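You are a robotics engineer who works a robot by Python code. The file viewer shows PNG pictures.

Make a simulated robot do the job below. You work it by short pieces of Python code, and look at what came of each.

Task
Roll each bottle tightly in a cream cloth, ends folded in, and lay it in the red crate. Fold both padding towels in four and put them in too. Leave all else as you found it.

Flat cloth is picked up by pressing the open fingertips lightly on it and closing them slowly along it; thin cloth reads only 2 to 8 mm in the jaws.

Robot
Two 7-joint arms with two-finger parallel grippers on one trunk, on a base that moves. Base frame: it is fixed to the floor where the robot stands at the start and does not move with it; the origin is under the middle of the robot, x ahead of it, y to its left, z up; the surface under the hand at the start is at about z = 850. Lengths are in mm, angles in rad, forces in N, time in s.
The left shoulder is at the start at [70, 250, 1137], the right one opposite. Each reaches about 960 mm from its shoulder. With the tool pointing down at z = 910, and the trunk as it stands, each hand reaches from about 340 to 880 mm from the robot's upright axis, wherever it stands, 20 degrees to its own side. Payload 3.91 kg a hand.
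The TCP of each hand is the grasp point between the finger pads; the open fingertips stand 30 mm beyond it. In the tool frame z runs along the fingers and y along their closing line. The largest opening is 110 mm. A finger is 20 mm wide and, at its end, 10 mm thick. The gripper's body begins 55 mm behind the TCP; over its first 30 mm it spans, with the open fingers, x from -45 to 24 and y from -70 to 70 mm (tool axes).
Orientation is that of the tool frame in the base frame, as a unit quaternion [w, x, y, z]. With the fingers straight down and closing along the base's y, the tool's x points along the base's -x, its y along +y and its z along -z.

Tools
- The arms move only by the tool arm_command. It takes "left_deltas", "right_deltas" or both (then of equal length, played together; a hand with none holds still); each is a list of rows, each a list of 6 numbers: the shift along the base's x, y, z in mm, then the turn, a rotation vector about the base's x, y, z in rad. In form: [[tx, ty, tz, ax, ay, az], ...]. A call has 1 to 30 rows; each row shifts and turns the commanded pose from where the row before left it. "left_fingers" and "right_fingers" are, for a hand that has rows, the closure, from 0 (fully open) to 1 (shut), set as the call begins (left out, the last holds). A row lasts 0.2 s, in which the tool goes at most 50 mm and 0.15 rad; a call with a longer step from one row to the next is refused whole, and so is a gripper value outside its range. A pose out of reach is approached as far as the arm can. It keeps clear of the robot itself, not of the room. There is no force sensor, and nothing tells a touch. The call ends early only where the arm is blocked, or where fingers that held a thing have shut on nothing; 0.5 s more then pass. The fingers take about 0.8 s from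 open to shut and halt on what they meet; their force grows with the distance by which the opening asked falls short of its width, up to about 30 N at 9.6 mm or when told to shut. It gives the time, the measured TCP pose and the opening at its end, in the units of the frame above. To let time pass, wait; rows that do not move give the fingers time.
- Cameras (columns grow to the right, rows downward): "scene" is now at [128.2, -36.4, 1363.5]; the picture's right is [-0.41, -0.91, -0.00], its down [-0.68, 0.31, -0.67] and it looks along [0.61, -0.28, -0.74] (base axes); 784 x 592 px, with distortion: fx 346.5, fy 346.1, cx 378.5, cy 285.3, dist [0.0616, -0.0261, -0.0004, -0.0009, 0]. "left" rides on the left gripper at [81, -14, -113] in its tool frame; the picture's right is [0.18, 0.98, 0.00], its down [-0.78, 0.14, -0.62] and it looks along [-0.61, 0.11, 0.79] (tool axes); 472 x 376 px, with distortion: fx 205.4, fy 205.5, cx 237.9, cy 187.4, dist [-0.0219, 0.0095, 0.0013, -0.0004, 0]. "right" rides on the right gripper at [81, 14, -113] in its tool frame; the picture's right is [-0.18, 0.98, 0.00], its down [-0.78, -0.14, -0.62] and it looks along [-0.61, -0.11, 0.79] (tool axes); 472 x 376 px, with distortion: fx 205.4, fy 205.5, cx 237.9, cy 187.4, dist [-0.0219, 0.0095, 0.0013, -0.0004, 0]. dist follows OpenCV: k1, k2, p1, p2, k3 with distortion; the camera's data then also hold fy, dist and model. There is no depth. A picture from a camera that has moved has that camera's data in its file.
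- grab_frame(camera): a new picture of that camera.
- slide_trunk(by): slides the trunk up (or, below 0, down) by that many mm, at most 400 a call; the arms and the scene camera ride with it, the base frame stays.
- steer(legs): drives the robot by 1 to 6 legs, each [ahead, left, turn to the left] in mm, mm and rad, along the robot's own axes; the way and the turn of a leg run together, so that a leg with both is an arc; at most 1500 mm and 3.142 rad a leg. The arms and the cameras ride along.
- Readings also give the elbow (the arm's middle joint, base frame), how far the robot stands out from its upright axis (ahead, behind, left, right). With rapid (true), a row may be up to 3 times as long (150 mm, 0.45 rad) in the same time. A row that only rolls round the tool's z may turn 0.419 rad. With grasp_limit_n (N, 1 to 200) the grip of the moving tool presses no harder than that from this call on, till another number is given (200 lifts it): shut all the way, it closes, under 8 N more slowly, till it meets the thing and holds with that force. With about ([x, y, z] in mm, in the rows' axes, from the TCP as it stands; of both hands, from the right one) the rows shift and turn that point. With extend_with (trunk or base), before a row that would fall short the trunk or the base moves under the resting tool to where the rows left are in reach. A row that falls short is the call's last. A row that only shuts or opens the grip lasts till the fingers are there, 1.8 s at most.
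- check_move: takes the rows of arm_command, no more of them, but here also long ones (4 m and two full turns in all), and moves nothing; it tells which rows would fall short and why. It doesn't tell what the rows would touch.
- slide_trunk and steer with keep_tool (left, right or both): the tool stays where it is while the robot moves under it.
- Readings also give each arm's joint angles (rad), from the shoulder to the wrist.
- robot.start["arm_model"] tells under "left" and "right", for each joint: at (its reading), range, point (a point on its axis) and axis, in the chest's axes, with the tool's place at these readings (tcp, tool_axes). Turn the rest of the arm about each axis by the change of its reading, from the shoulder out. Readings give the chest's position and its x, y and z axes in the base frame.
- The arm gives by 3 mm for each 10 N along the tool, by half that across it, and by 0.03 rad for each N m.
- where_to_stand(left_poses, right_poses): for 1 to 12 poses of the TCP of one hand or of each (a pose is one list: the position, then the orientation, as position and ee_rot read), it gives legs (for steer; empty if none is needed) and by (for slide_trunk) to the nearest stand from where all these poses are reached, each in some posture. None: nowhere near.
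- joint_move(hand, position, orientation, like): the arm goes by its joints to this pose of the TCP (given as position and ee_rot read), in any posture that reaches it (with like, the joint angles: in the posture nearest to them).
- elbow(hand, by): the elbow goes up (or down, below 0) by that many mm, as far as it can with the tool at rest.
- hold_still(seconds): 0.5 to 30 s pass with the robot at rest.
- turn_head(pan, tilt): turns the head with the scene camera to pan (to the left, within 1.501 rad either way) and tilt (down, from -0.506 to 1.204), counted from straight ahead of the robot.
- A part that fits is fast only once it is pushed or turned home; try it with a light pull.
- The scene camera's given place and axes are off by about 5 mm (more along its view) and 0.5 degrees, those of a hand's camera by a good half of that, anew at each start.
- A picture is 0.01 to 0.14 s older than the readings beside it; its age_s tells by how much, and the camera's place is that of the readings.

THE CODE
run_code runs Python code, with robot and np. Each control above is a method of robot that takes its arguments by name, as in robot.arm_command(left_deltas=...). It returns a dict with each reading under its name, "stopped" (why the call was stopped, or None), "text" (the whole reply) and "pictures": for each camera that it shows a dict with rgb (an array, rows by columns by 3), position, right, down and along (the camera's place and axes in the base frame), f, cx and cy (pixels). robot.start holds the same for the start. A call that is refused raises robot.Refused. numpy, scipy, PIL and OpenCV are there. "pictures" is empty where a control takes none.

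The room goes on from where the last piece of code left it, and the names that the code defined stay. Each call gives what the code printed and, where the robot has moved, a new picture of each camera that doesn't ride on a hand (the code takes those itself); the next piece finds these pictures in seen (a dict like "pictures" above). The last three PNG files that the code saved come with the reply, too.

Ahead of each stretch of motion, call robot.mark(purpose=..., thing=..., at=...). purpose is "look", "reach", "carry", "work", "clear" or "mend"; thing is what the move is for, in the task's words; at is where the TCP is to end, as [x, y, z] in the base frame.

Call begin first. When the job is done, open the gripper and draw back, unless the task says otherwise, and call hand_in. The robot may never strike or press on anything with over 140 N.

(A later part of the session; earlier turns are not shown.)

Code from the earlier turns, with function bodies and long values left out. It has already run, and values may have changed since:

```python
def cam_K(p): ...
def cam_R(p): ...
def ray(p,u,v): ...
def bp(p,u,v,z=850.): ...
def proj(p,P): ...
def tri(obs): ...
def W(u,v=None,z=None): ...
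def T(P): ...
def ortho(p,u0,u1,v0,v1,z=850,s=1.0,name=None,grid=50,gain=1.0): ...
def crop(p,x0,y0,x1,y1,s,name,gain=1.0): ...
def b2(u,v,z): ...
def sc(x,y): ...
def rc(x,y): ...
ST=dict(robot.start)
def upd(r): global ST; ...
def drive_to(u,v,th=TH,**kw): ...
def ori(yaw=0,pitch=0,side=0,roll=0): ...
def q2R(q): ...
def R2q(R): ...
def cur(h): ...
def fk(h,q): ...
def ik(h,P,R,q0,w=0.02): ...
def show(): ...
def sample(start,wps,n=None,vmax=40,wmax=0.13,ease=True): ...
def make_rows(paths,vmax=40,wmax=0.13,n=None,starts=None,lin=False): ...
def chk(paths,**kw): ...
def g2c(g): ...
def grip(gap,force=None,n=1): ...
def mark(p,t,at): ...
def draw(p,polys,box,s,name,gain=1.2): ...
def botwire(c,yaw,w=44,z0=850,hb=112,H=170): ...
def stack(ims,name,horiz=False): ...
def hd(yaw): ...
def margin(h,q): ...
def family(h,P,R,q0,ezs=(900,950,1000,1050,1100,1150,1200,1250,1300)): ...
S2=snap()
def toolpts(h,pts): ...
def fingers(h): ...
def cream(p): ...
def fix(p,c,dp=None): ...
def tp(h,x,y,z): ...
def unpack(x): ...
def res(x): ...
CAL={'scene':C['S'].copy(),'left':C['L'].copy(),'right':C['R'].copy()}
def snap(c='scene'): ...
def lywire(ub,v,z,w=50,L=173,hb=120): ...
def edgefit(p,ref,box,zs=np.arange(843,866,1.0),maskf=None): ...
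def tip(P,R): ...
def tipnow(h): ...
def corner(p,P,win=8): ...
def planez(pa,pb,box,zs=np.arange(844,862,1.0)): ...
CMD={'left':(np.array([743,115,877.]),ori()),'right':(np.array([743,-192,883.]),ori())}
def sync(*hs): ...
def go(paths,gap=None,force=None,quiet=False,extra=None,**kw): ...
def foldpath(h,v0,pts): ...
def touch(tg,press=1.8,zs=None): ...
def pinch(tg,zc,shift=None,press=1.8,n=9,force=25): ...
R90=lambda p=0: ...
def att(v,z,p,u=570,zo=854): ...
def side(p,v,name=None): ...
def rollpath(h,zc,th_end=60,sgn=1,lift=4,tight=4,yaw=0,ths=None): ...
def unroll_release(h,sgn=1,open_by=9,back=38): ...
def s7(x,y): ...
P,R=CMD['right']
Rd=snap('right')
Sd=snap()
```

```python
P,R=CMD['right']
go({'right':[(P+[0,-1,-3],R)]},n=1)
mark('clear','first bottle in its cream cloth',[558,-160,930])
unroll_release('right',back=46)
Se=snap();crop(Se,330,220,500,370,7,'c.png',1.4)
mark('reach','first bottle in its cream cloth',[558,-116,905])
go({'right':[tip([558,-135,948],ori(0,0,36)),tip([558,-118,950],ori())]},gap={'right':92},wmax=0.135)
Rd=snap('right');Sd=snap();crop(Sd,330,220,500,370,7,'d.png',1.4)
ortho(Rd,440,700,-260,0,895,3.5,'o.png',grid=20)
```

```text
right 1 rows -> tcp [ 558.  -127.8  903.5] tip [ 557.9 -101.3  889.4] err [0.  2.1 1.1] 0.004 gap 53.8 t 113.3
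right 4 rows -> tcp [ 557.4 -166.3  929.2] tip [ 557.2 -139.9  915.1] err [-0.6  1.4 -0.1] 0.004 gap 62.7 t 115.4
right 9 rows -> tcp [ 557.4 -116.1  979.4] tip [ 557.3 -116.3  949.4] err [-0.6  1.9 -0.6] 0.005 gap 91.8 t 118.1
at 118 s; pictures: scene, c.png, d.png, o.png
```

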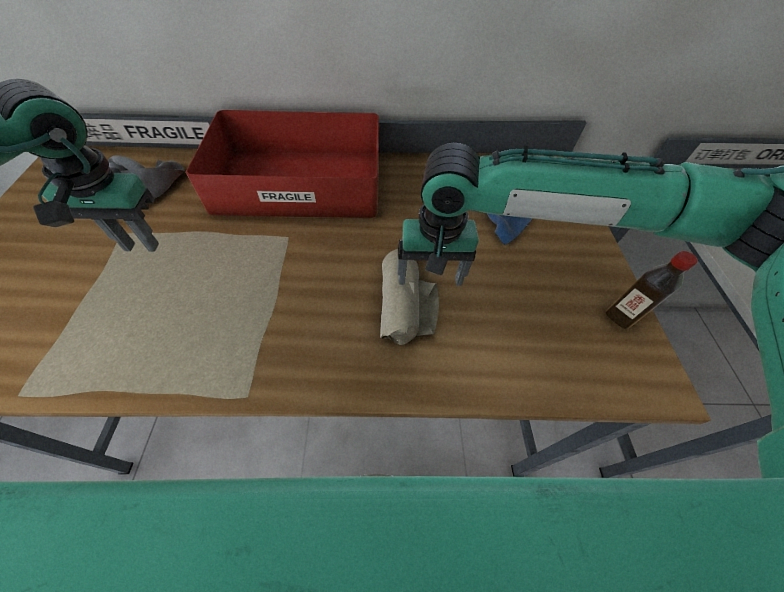

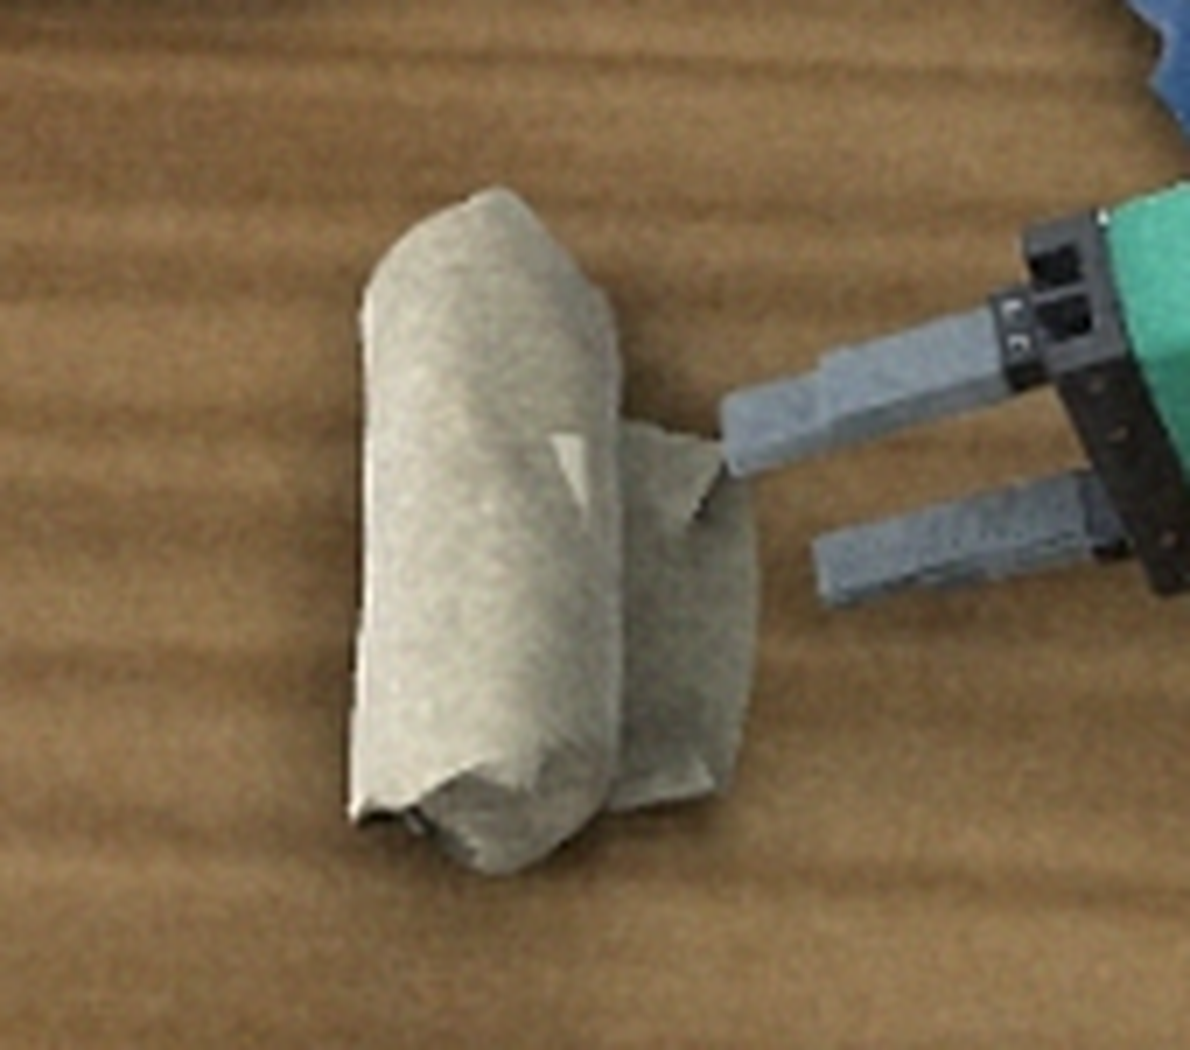

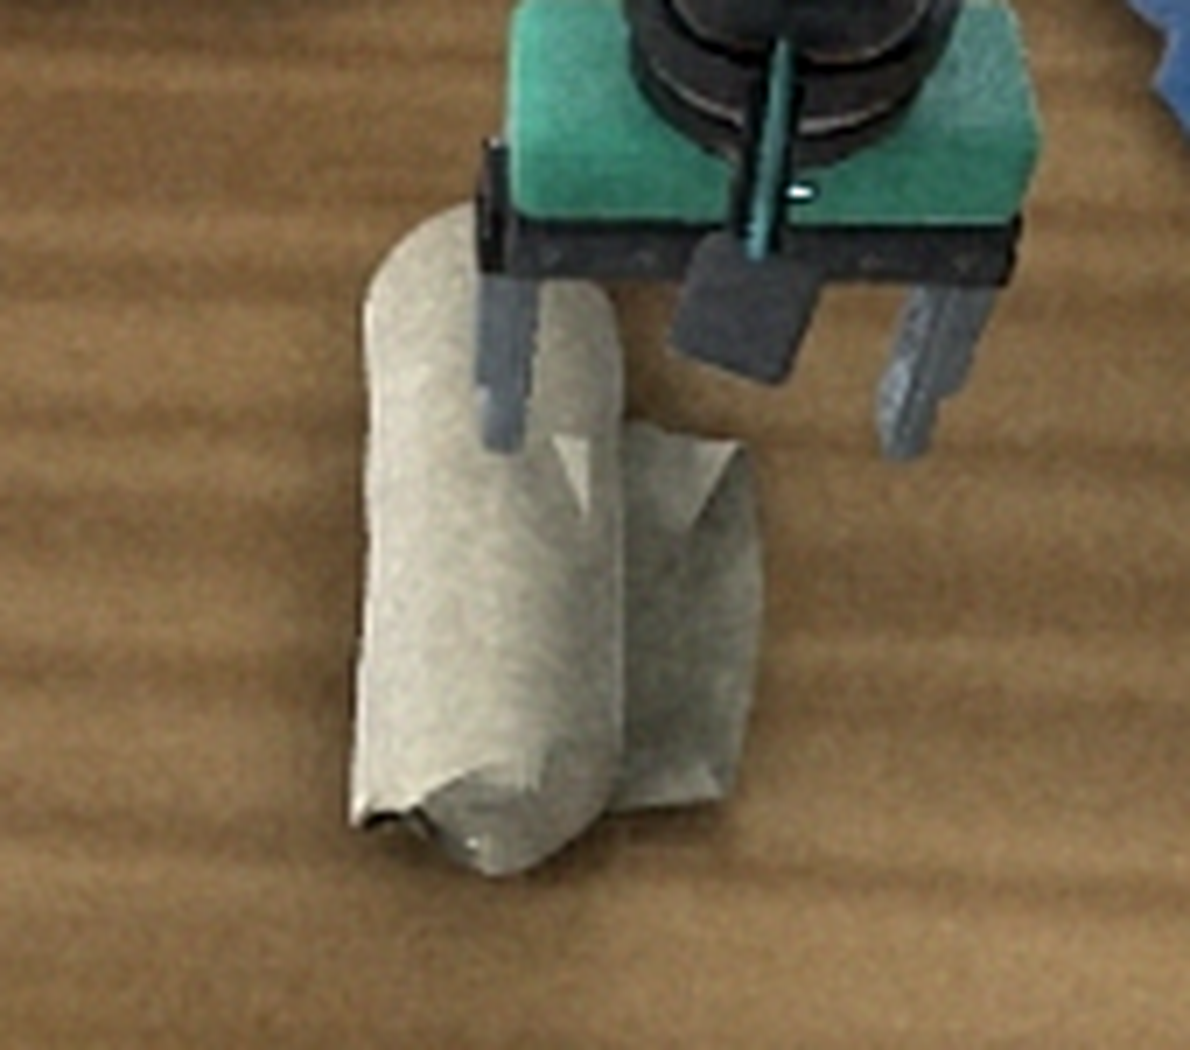

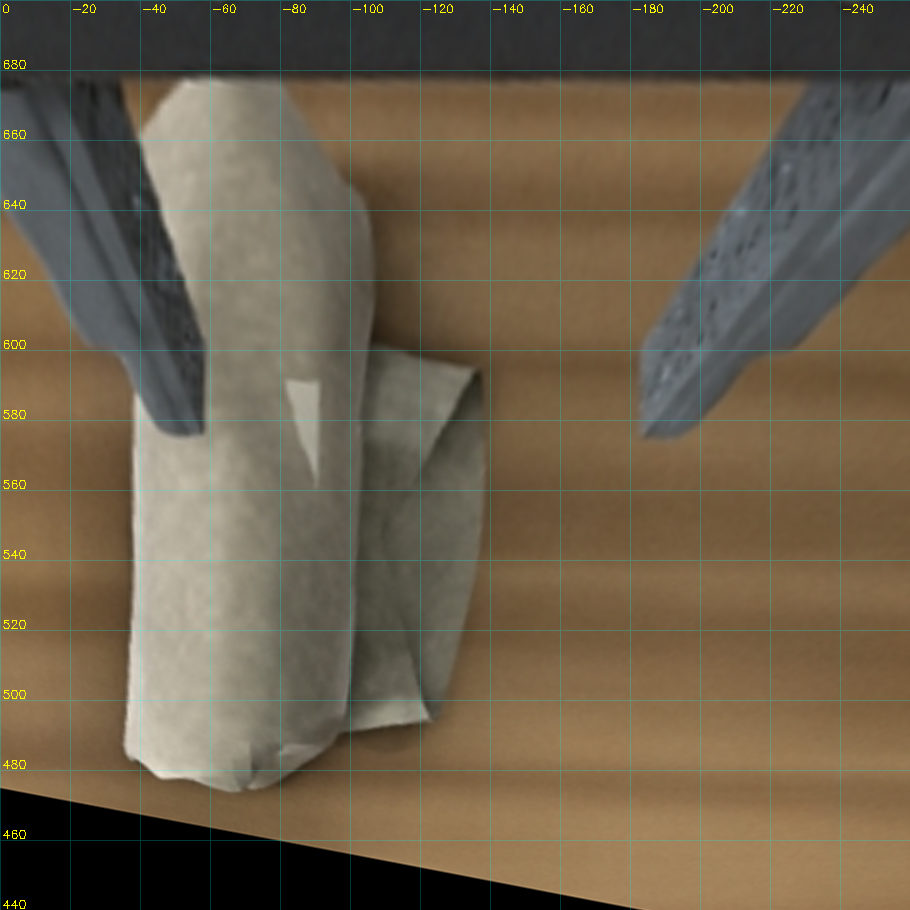

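```python
sync()
mark('mend','first bottle in its cream cloth',[558,-72,913])
RL=ori(0,0,-28)
go({'right':[tip([558,-76,935],ori()),tip([558,-72,883],ori())],'left':[tip([560,200,960],ori(0,0,-15)),tip([552,70,915],RL)]},gap={'left':0},vmax=35)
grip({'right':0},force=16)
rp=rollpath('right',881,th_end=65,lift=4,tight=8)
lp=[tip([552,v,z],RL) for v,z in[(62,912),(40,905),(10,898),(-25,892),(-52,889)]]
r=chk({'right':rp,'left':lp},wmax=0.11)
if 'every row' in r['text'] and ST['right_finger_gap']<60:
    mark('work','first bottle in its cream cloth',rp[-1][0])
    go({'right':rp,'left':lp},wmax=0.11);show()
Rd=snap('right');crop(Rd,0,0,472,280,2.5,'c.png',1.2);Sd=snap();crop(Sd,330,220,500,370,7,'d.png',1.4)
```

```text
right 9 rows -> tcp [558.6 -72.6 912.8] tip [558.5 -72.5 882.8] err [ 0.6 -0.6 -0.2] 0.005 gap 91.8 t 120.4
left 9 rows -> tcp [552.   82.8 941.8] tip [552.   68.8 915.2] err [ 0.  -1.3  0.3] 0.005 gap 0.0 t 120.4
{'right': (53.3, array([558.5, -72.5, 913.3]))} None
11 rows: every row is in reach
right 11 rows -> tcp [ 558.2 -131.1  903.6] tip [ 558.3 -103.8  891.1] err [ 0.2 -2.2 -0.5] 0.006 gap 53.3 t 125.7
left 11 rows -> tcp [552.4 -39.1 915.9] tip [552.3 -53.1 889.4] err [ 0.4 -1.1  0.4] 0.003 gap 0.0 t 125.7
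left [552.4 -39.1 915.9] z-axis [-0.   -0.47 -0.88] y-axis [ 0.    0.88 -0.47] gap 0.0 q [ 1.6   0.45 -2.    1.88 -1.58  0.69 -1.76] elb [ 483.  384. 1234.]
right [ 558.2 -131.1  903.6] z-axis [ 0.    0.91 -0.42] y-axis [-0.    0.42  0.91] gap 53.3 q [ 0.76  0.9  -1.18  1.85  2.09 -0.71  0.31] elb [ 312. -577. 1045.]
at 126 s; pictures: scene, c.png, d.png
```

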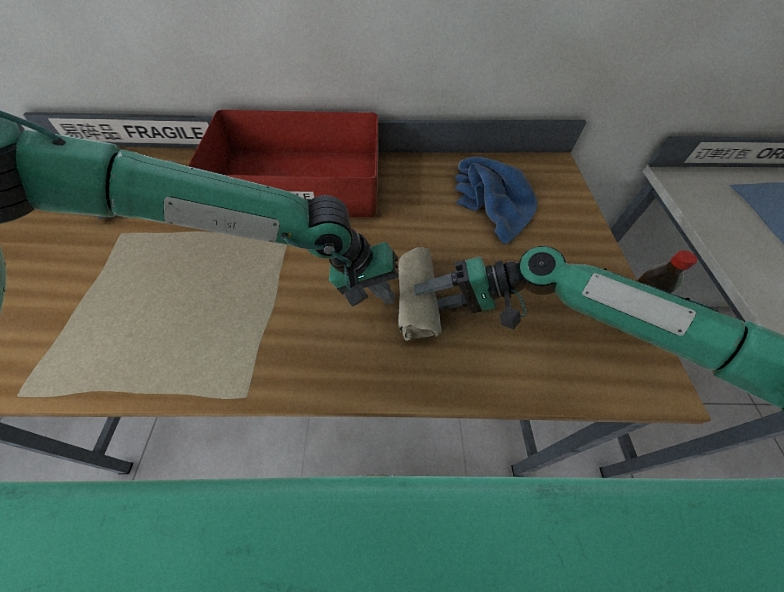

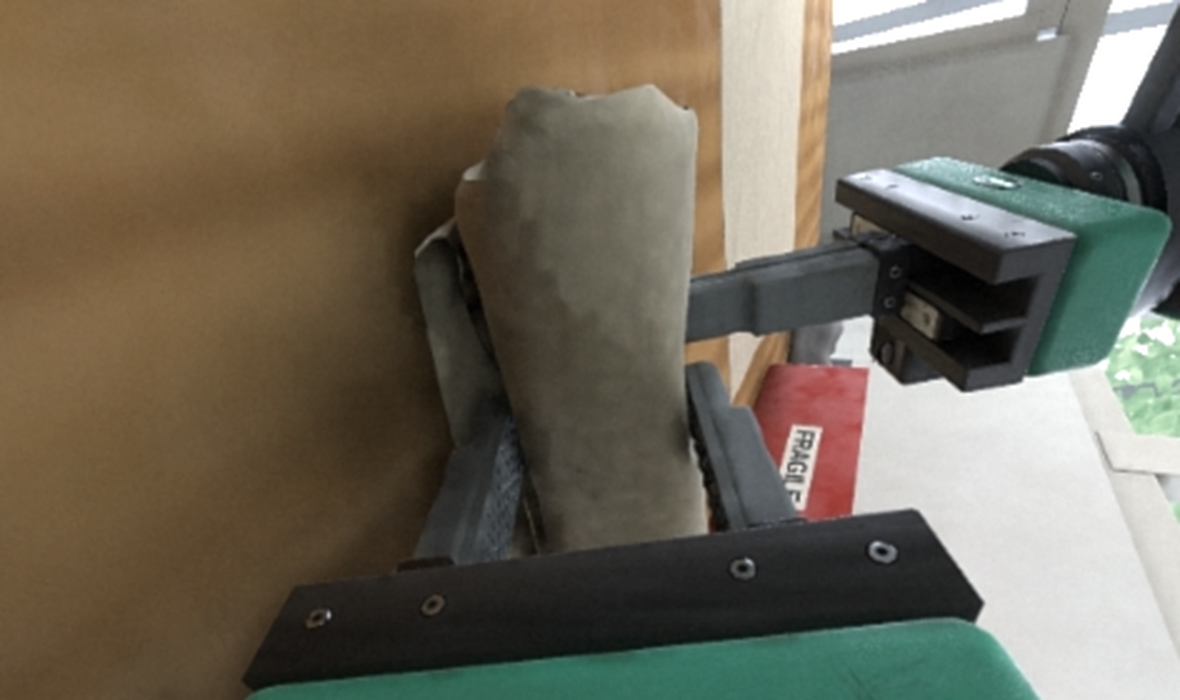

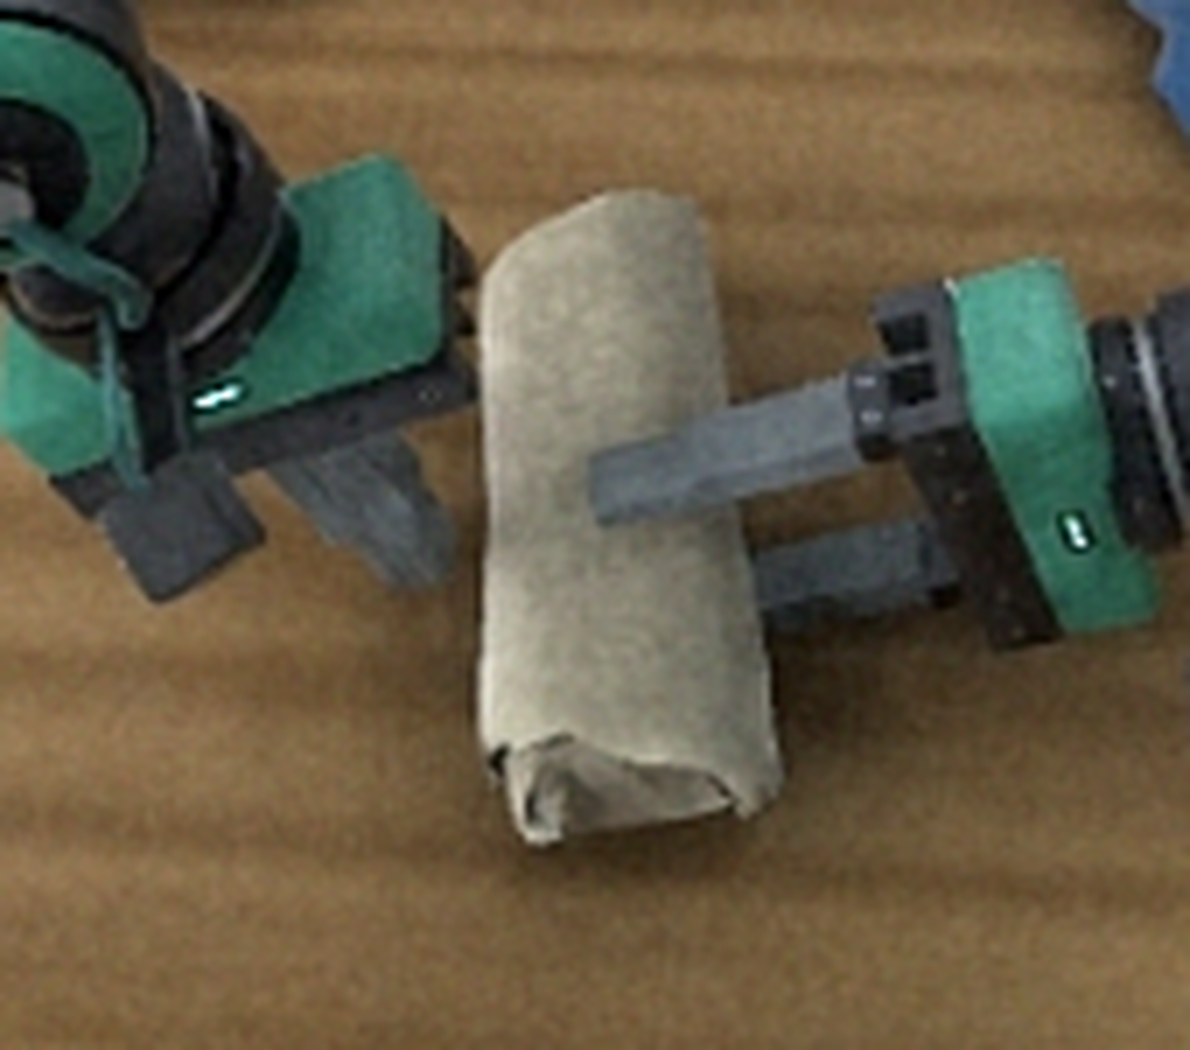

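```python
P,R=CMD['right'];up=R[:,1]
go({'left':[tip([552,-64,888],RL)]},n=1,quiet=True)
go({'right':[(P+up*2.5,R)],'left':[tip([552,-66,889],RL)]},gap={'right':ST['right_finger_gap']+9},force=200,n=1,quiet=True)
go({'right':[(P+up*2-R[:,2]*25,R),(P+up*2-R[:,2]*52,R)],'left':[tip([552,-75,893],RL),tip([552,-87,899],RL)]},vmax=11)
Rd=snap('right');crop(Rd,0,0,472,280,2.5,'c.png',1.2);Sd=snap();crop(Sd,330,220,500,370,7,'d.png',1.4)
Ld=snap('left');crop(Ld,0,0,472,280,2.5,'e.png',1.2)
```

```text
right 5 rows -> tcp [ 558.  -175.8  927.8] tip [ 558.  -148.6  915.3] err [-0.  -0.6 -0.1] 0.006 gap 62.4 t 129.2
left 5 rows -> tcp [551.8 -74.  925.7] tip [551.8 -87.9 899.1] err [-0.2 -1.1  0.2] 0.005 gap 0.0 t 129.2
at 129 s; pictures: scene, c.png, d.png, e.png
```

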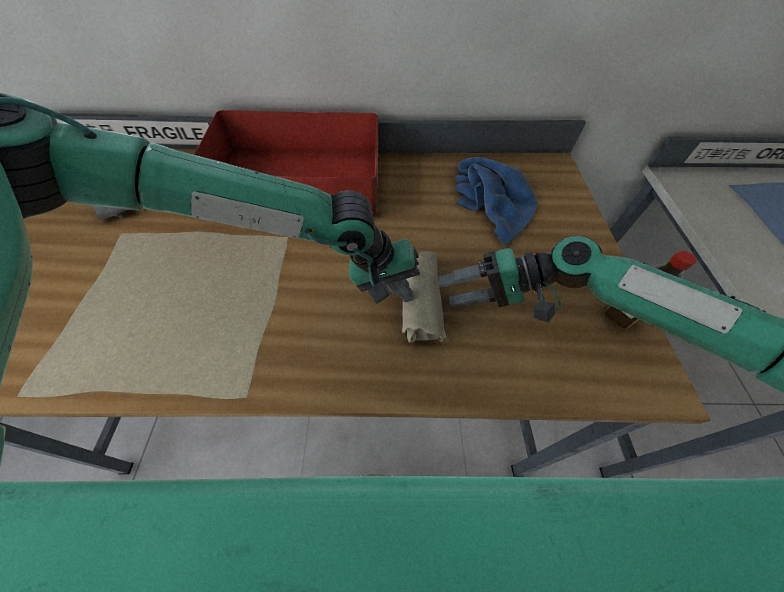

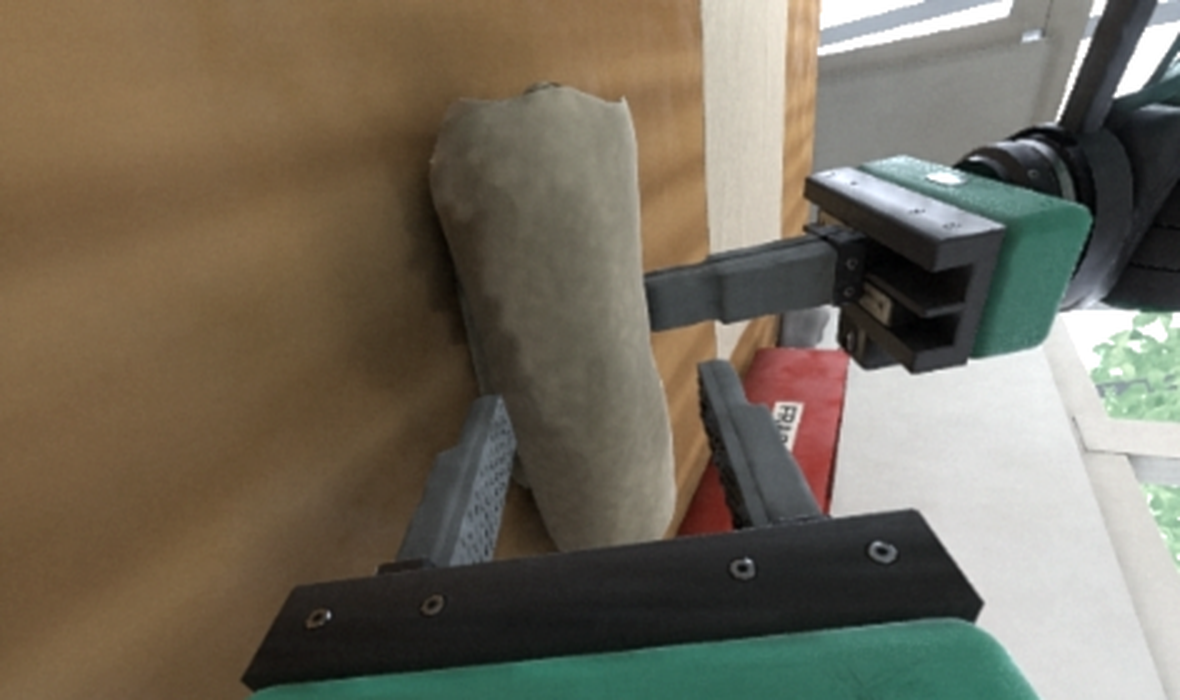

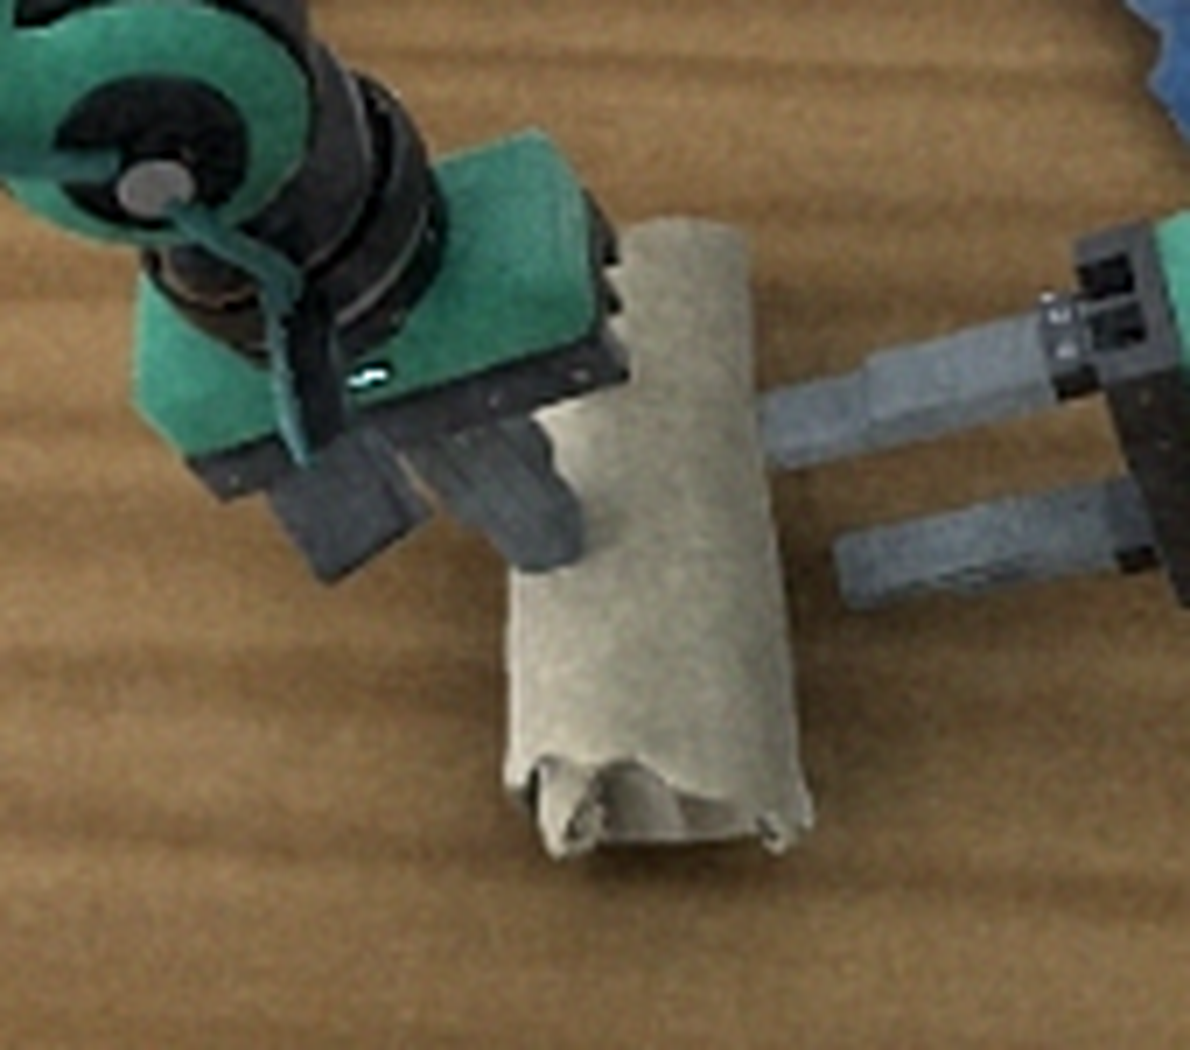

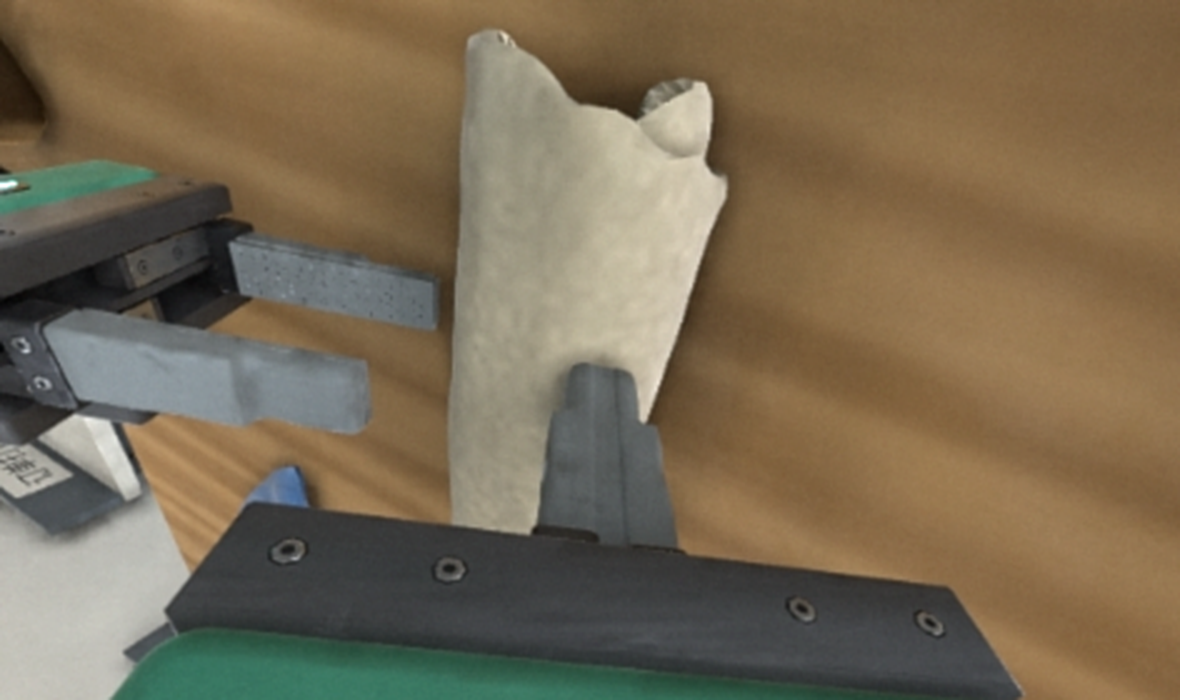

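```python
go({'left':[tip([552,-101,902],RL)],'right':[tip([558,-160,935],ori(0,0,55))]},vmax=8,wmax=0.1)
Se=snap();crop(Se,330,220,500,370,7,'c.png',1.4)
mark('clear','first bottle in its cream cloth',[560,120,1000])
go({'left':[tip([552,-98,915],RL),tip([555,-60,945],RL),tip([560,40,975],ori(0,0,-20))]},vmax=30)
Sd=snap();crop(Sd,330,220,500,370,7,'d.png',1.4)
Rd=snap('right');crop(Rd,0,0,472,280,2.5,'e.png',1.2)
```

```text
left 4 rows -> tcp [551.7 -88.1 928.8] tip [ 551.7 -102.1  902.2] err [-0.3 -1.2  0.3] 0.005 gap 0.0 t 130.5
right 4 rows -> tcp [ 558.3 -185.4  952.1] tip [ 558.3 -160.8  934.9] err [ 0.3 -0.8 -0.1] 0.002 gap 62.4 t 130.5
left 6 rows -> tcp [ 560.3   49.5 1003. ] tip [560.3  39.2 974.8] err [ 0.3 -0.8 -0.2] 0.006 gap 0.0 t 132.3
at 132 s; pictures: scene, c.png, d.png, e.png
```

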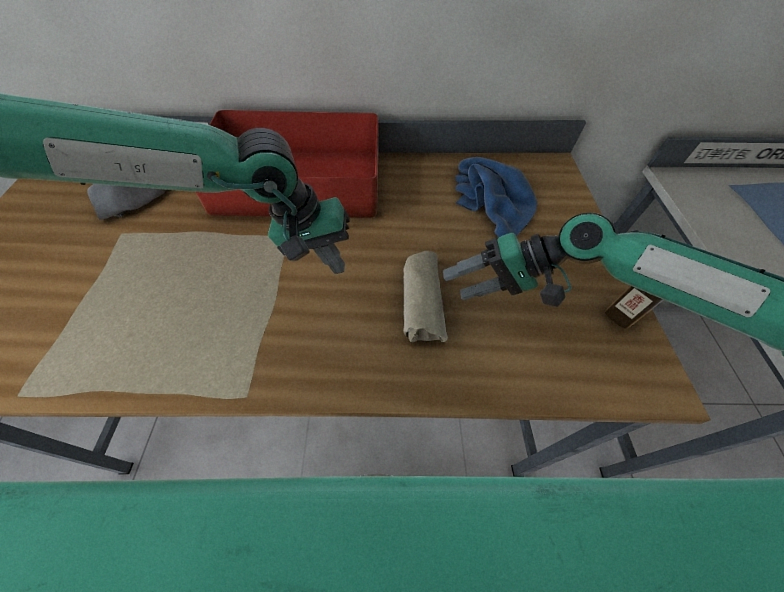

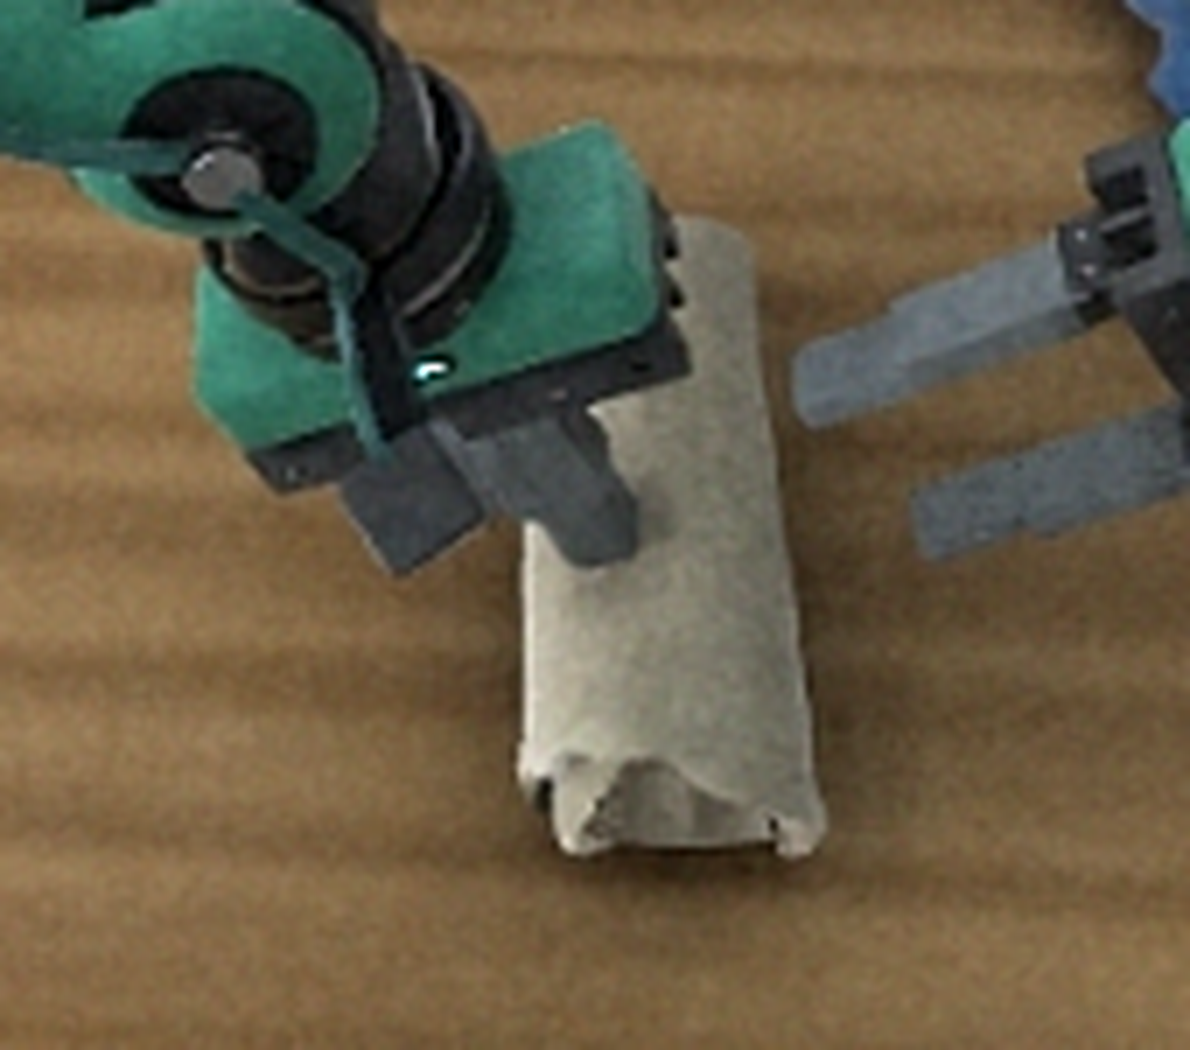

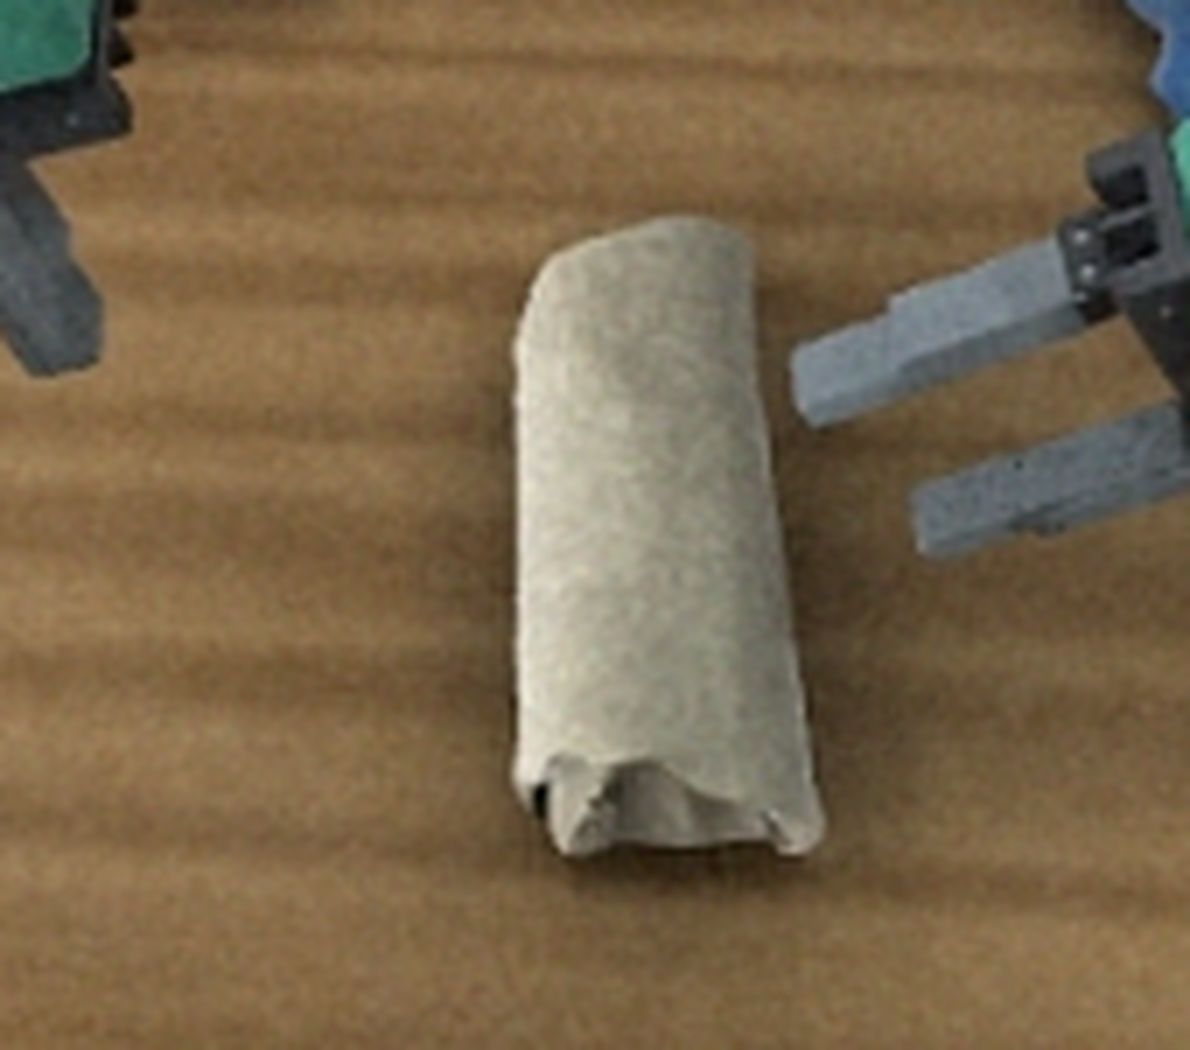

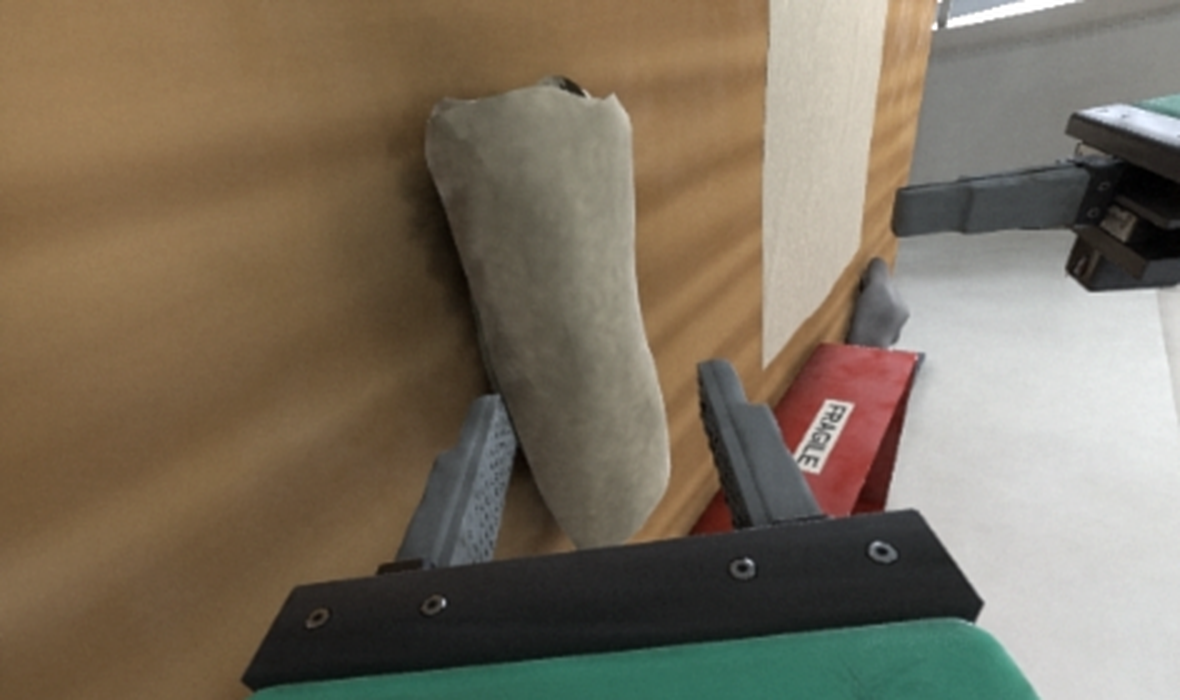

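```python
S2c=fix(S2,CAL['scene'])
for z in (968,975):
    print(z,[T(bp(S2c,*q,z)).round() for q in [(188,175),(380,176),(378,114),(220,111)]])
print('floor',[T(bp(S2c,*q,853)).round() for q in [(208,213),(376,216),(300,152)]])
mark('reach','first rolled bottle',[558,-115,898])
pth={'right':[tip([520,-230,1010],ori(5,10,35)),tip([430,-400,1075],ori(15,25,0))],'left':[tip([560,-30,972],ori(0,0,-10)),tip([558,-112,950],ori(3))]}
r=chk(pth)
if 'every row' in r['text']:
    go(pth,gap={'left':95,'right':90});show()
    Ld=snap('left');ortho(Ld,440,700,-240,20,890,3.5,'o.png',grid=20)
```

```text
968 [array([816., 382., 968.]), array([823., -28., 968.]), array([1075.,  -22.,  968.]), array([1076.,  383.,  968.])]
975 [array([806., 376., 975.]), array([814., -28., 975.]), array([1062.,  -22.,  975.]), array([1063.,  377.,  975.])]
floor [array([824., 388., 853.]), array([822., -20., 853.]), array([1081.,  201.,  853.])]
9 rows: right hand would fall short: row 9 (row 9: joint 4 at its end (1 is at the shoulder); short by 26.0 mm and 0.087 rad; the last pose is in reach with the trunk moved by -50.0 mm; with extend_with the robot looks for a place from which the rows are in reach)
at 132 s; pictures: scene
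```

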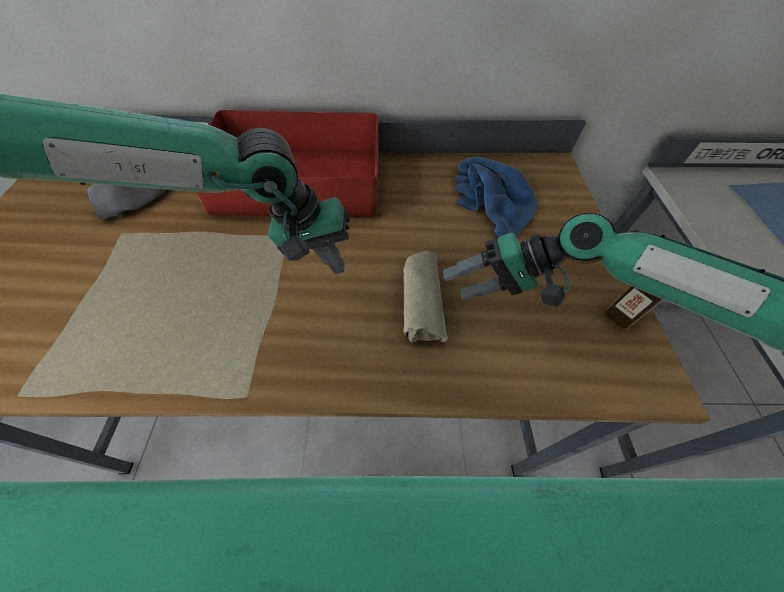

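```python
pth={'right':[tip([550,-240,1010],ori(5,8,35)),tip([530,-440,1080],ori(18,18,0))],'left':[tip([560,-30,972],ori(0,0,-10)),tip([558,-112,950],ori(3))]}
r=chk(pth)
if 'every row' in r['text']:
    go(pth,gap={'left':95,'right':90});show()
    Ld=snap('left');ortho(Ld,440,700,-240,20,890,3.5,'o.png',grid=20)
```

```text
9 rows: every row is in reach
right 9 rows -> tcp [ 521.7 -443.7 1109. ] tip [ 530.5 -440.7 1080.5] err [ 0.5 -0.8  0.5] 0.006 gap 90.5 t 134.6
left 9 rows -> tcp [ 557.9 -112.5  980.1] tip [ 557.9 -112.5  950.1] err [-0.1 -0.5  0.1] 0.004 gap 94.6 t 134.6
left [ 557.9 -112.5  980.1] z-axis [ 0.  0. -1.] y-axis [-0.06  1.    0.  ] gap 94.6 q [ 1.8   0.05 -1.98  1.65 -1.36  1.16 -1.59] elb [ 508.  228. 1315.]
right [ 521.7 -443.7 1109. ] z-axis [ 0.29  0.1  -0.95] y-axis [-0.31  0.95  0.  ] gap 90.5 q [ 1.29  1.52 -1.1   2.18  1.56 -1.44  0.36] elb [ 167. -674. 1230.]
at 135 s; pictures: scene, o.png
```

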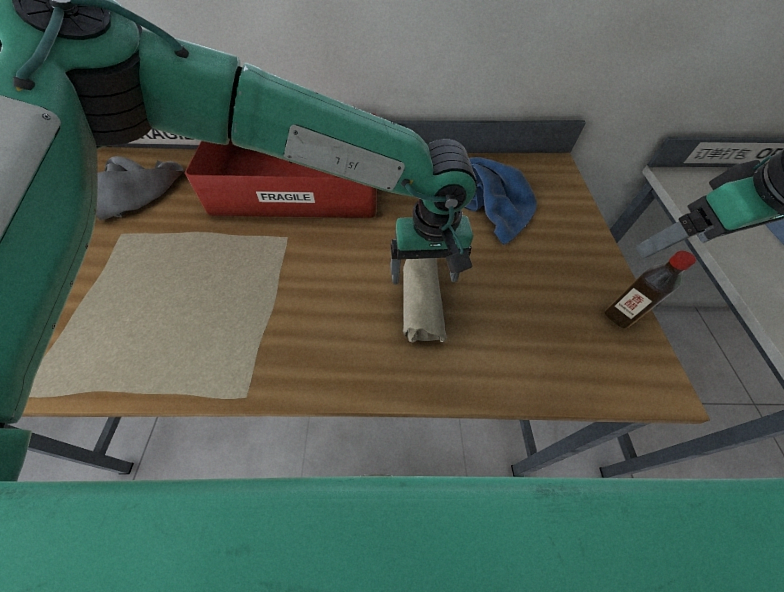

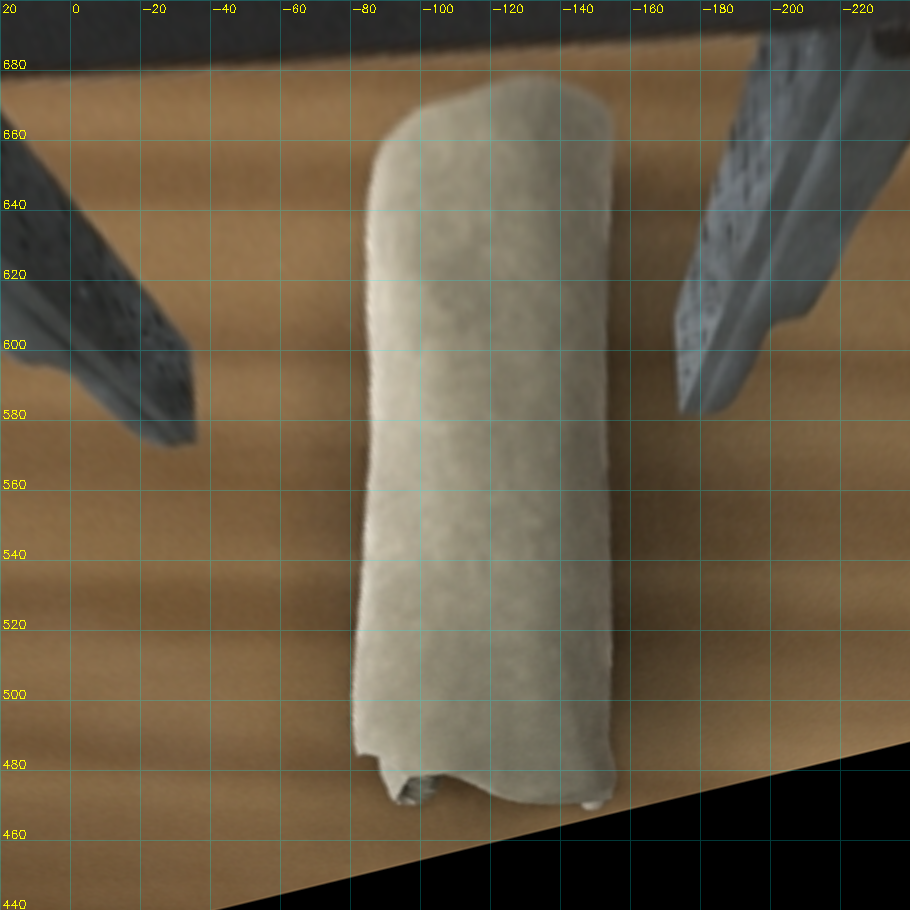

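```python
go({'left':[tip([560,-119,920],ori()),tip([560,-119,863],ori())]},vmax=25)
grip({'left':0},force=20)
mark('carry','first rolled bottle',[929,300,900])
go({'left':[tip([560,-119,900],ori()),tip([575,-95,965],ori())]},vmax=25)
Ld=snap('left');crop(Ld,0,0,472,280,2.5,'c.png',1.2);Sd=snap();crop(Sd,330,200,500,350,7,'d.png',1.4)
Rd=snap('right');crop(Rd,0,0,472,376,2.5,'e.png',1.2)
```

```text
left 4 rows -> tcp [ 559.8 -120.4  892.9] tip [ 559.8 -120.3  862.9] err [-0.2 -1.4 -0.1] 0.005 gap 94.6 t 135.9
{'left': (53.6, array([ 559.5, -119.9,  893.3]))} None
left 5 rows -> tcp [574.7 -96.  995.6] tip [574.7 -95.9 965.6] err [-0.3 -1.   0.6] 0.007 gap 53.6 t 139.2
at 140 s; pictures: scene, c.png, d.png, e.png
```

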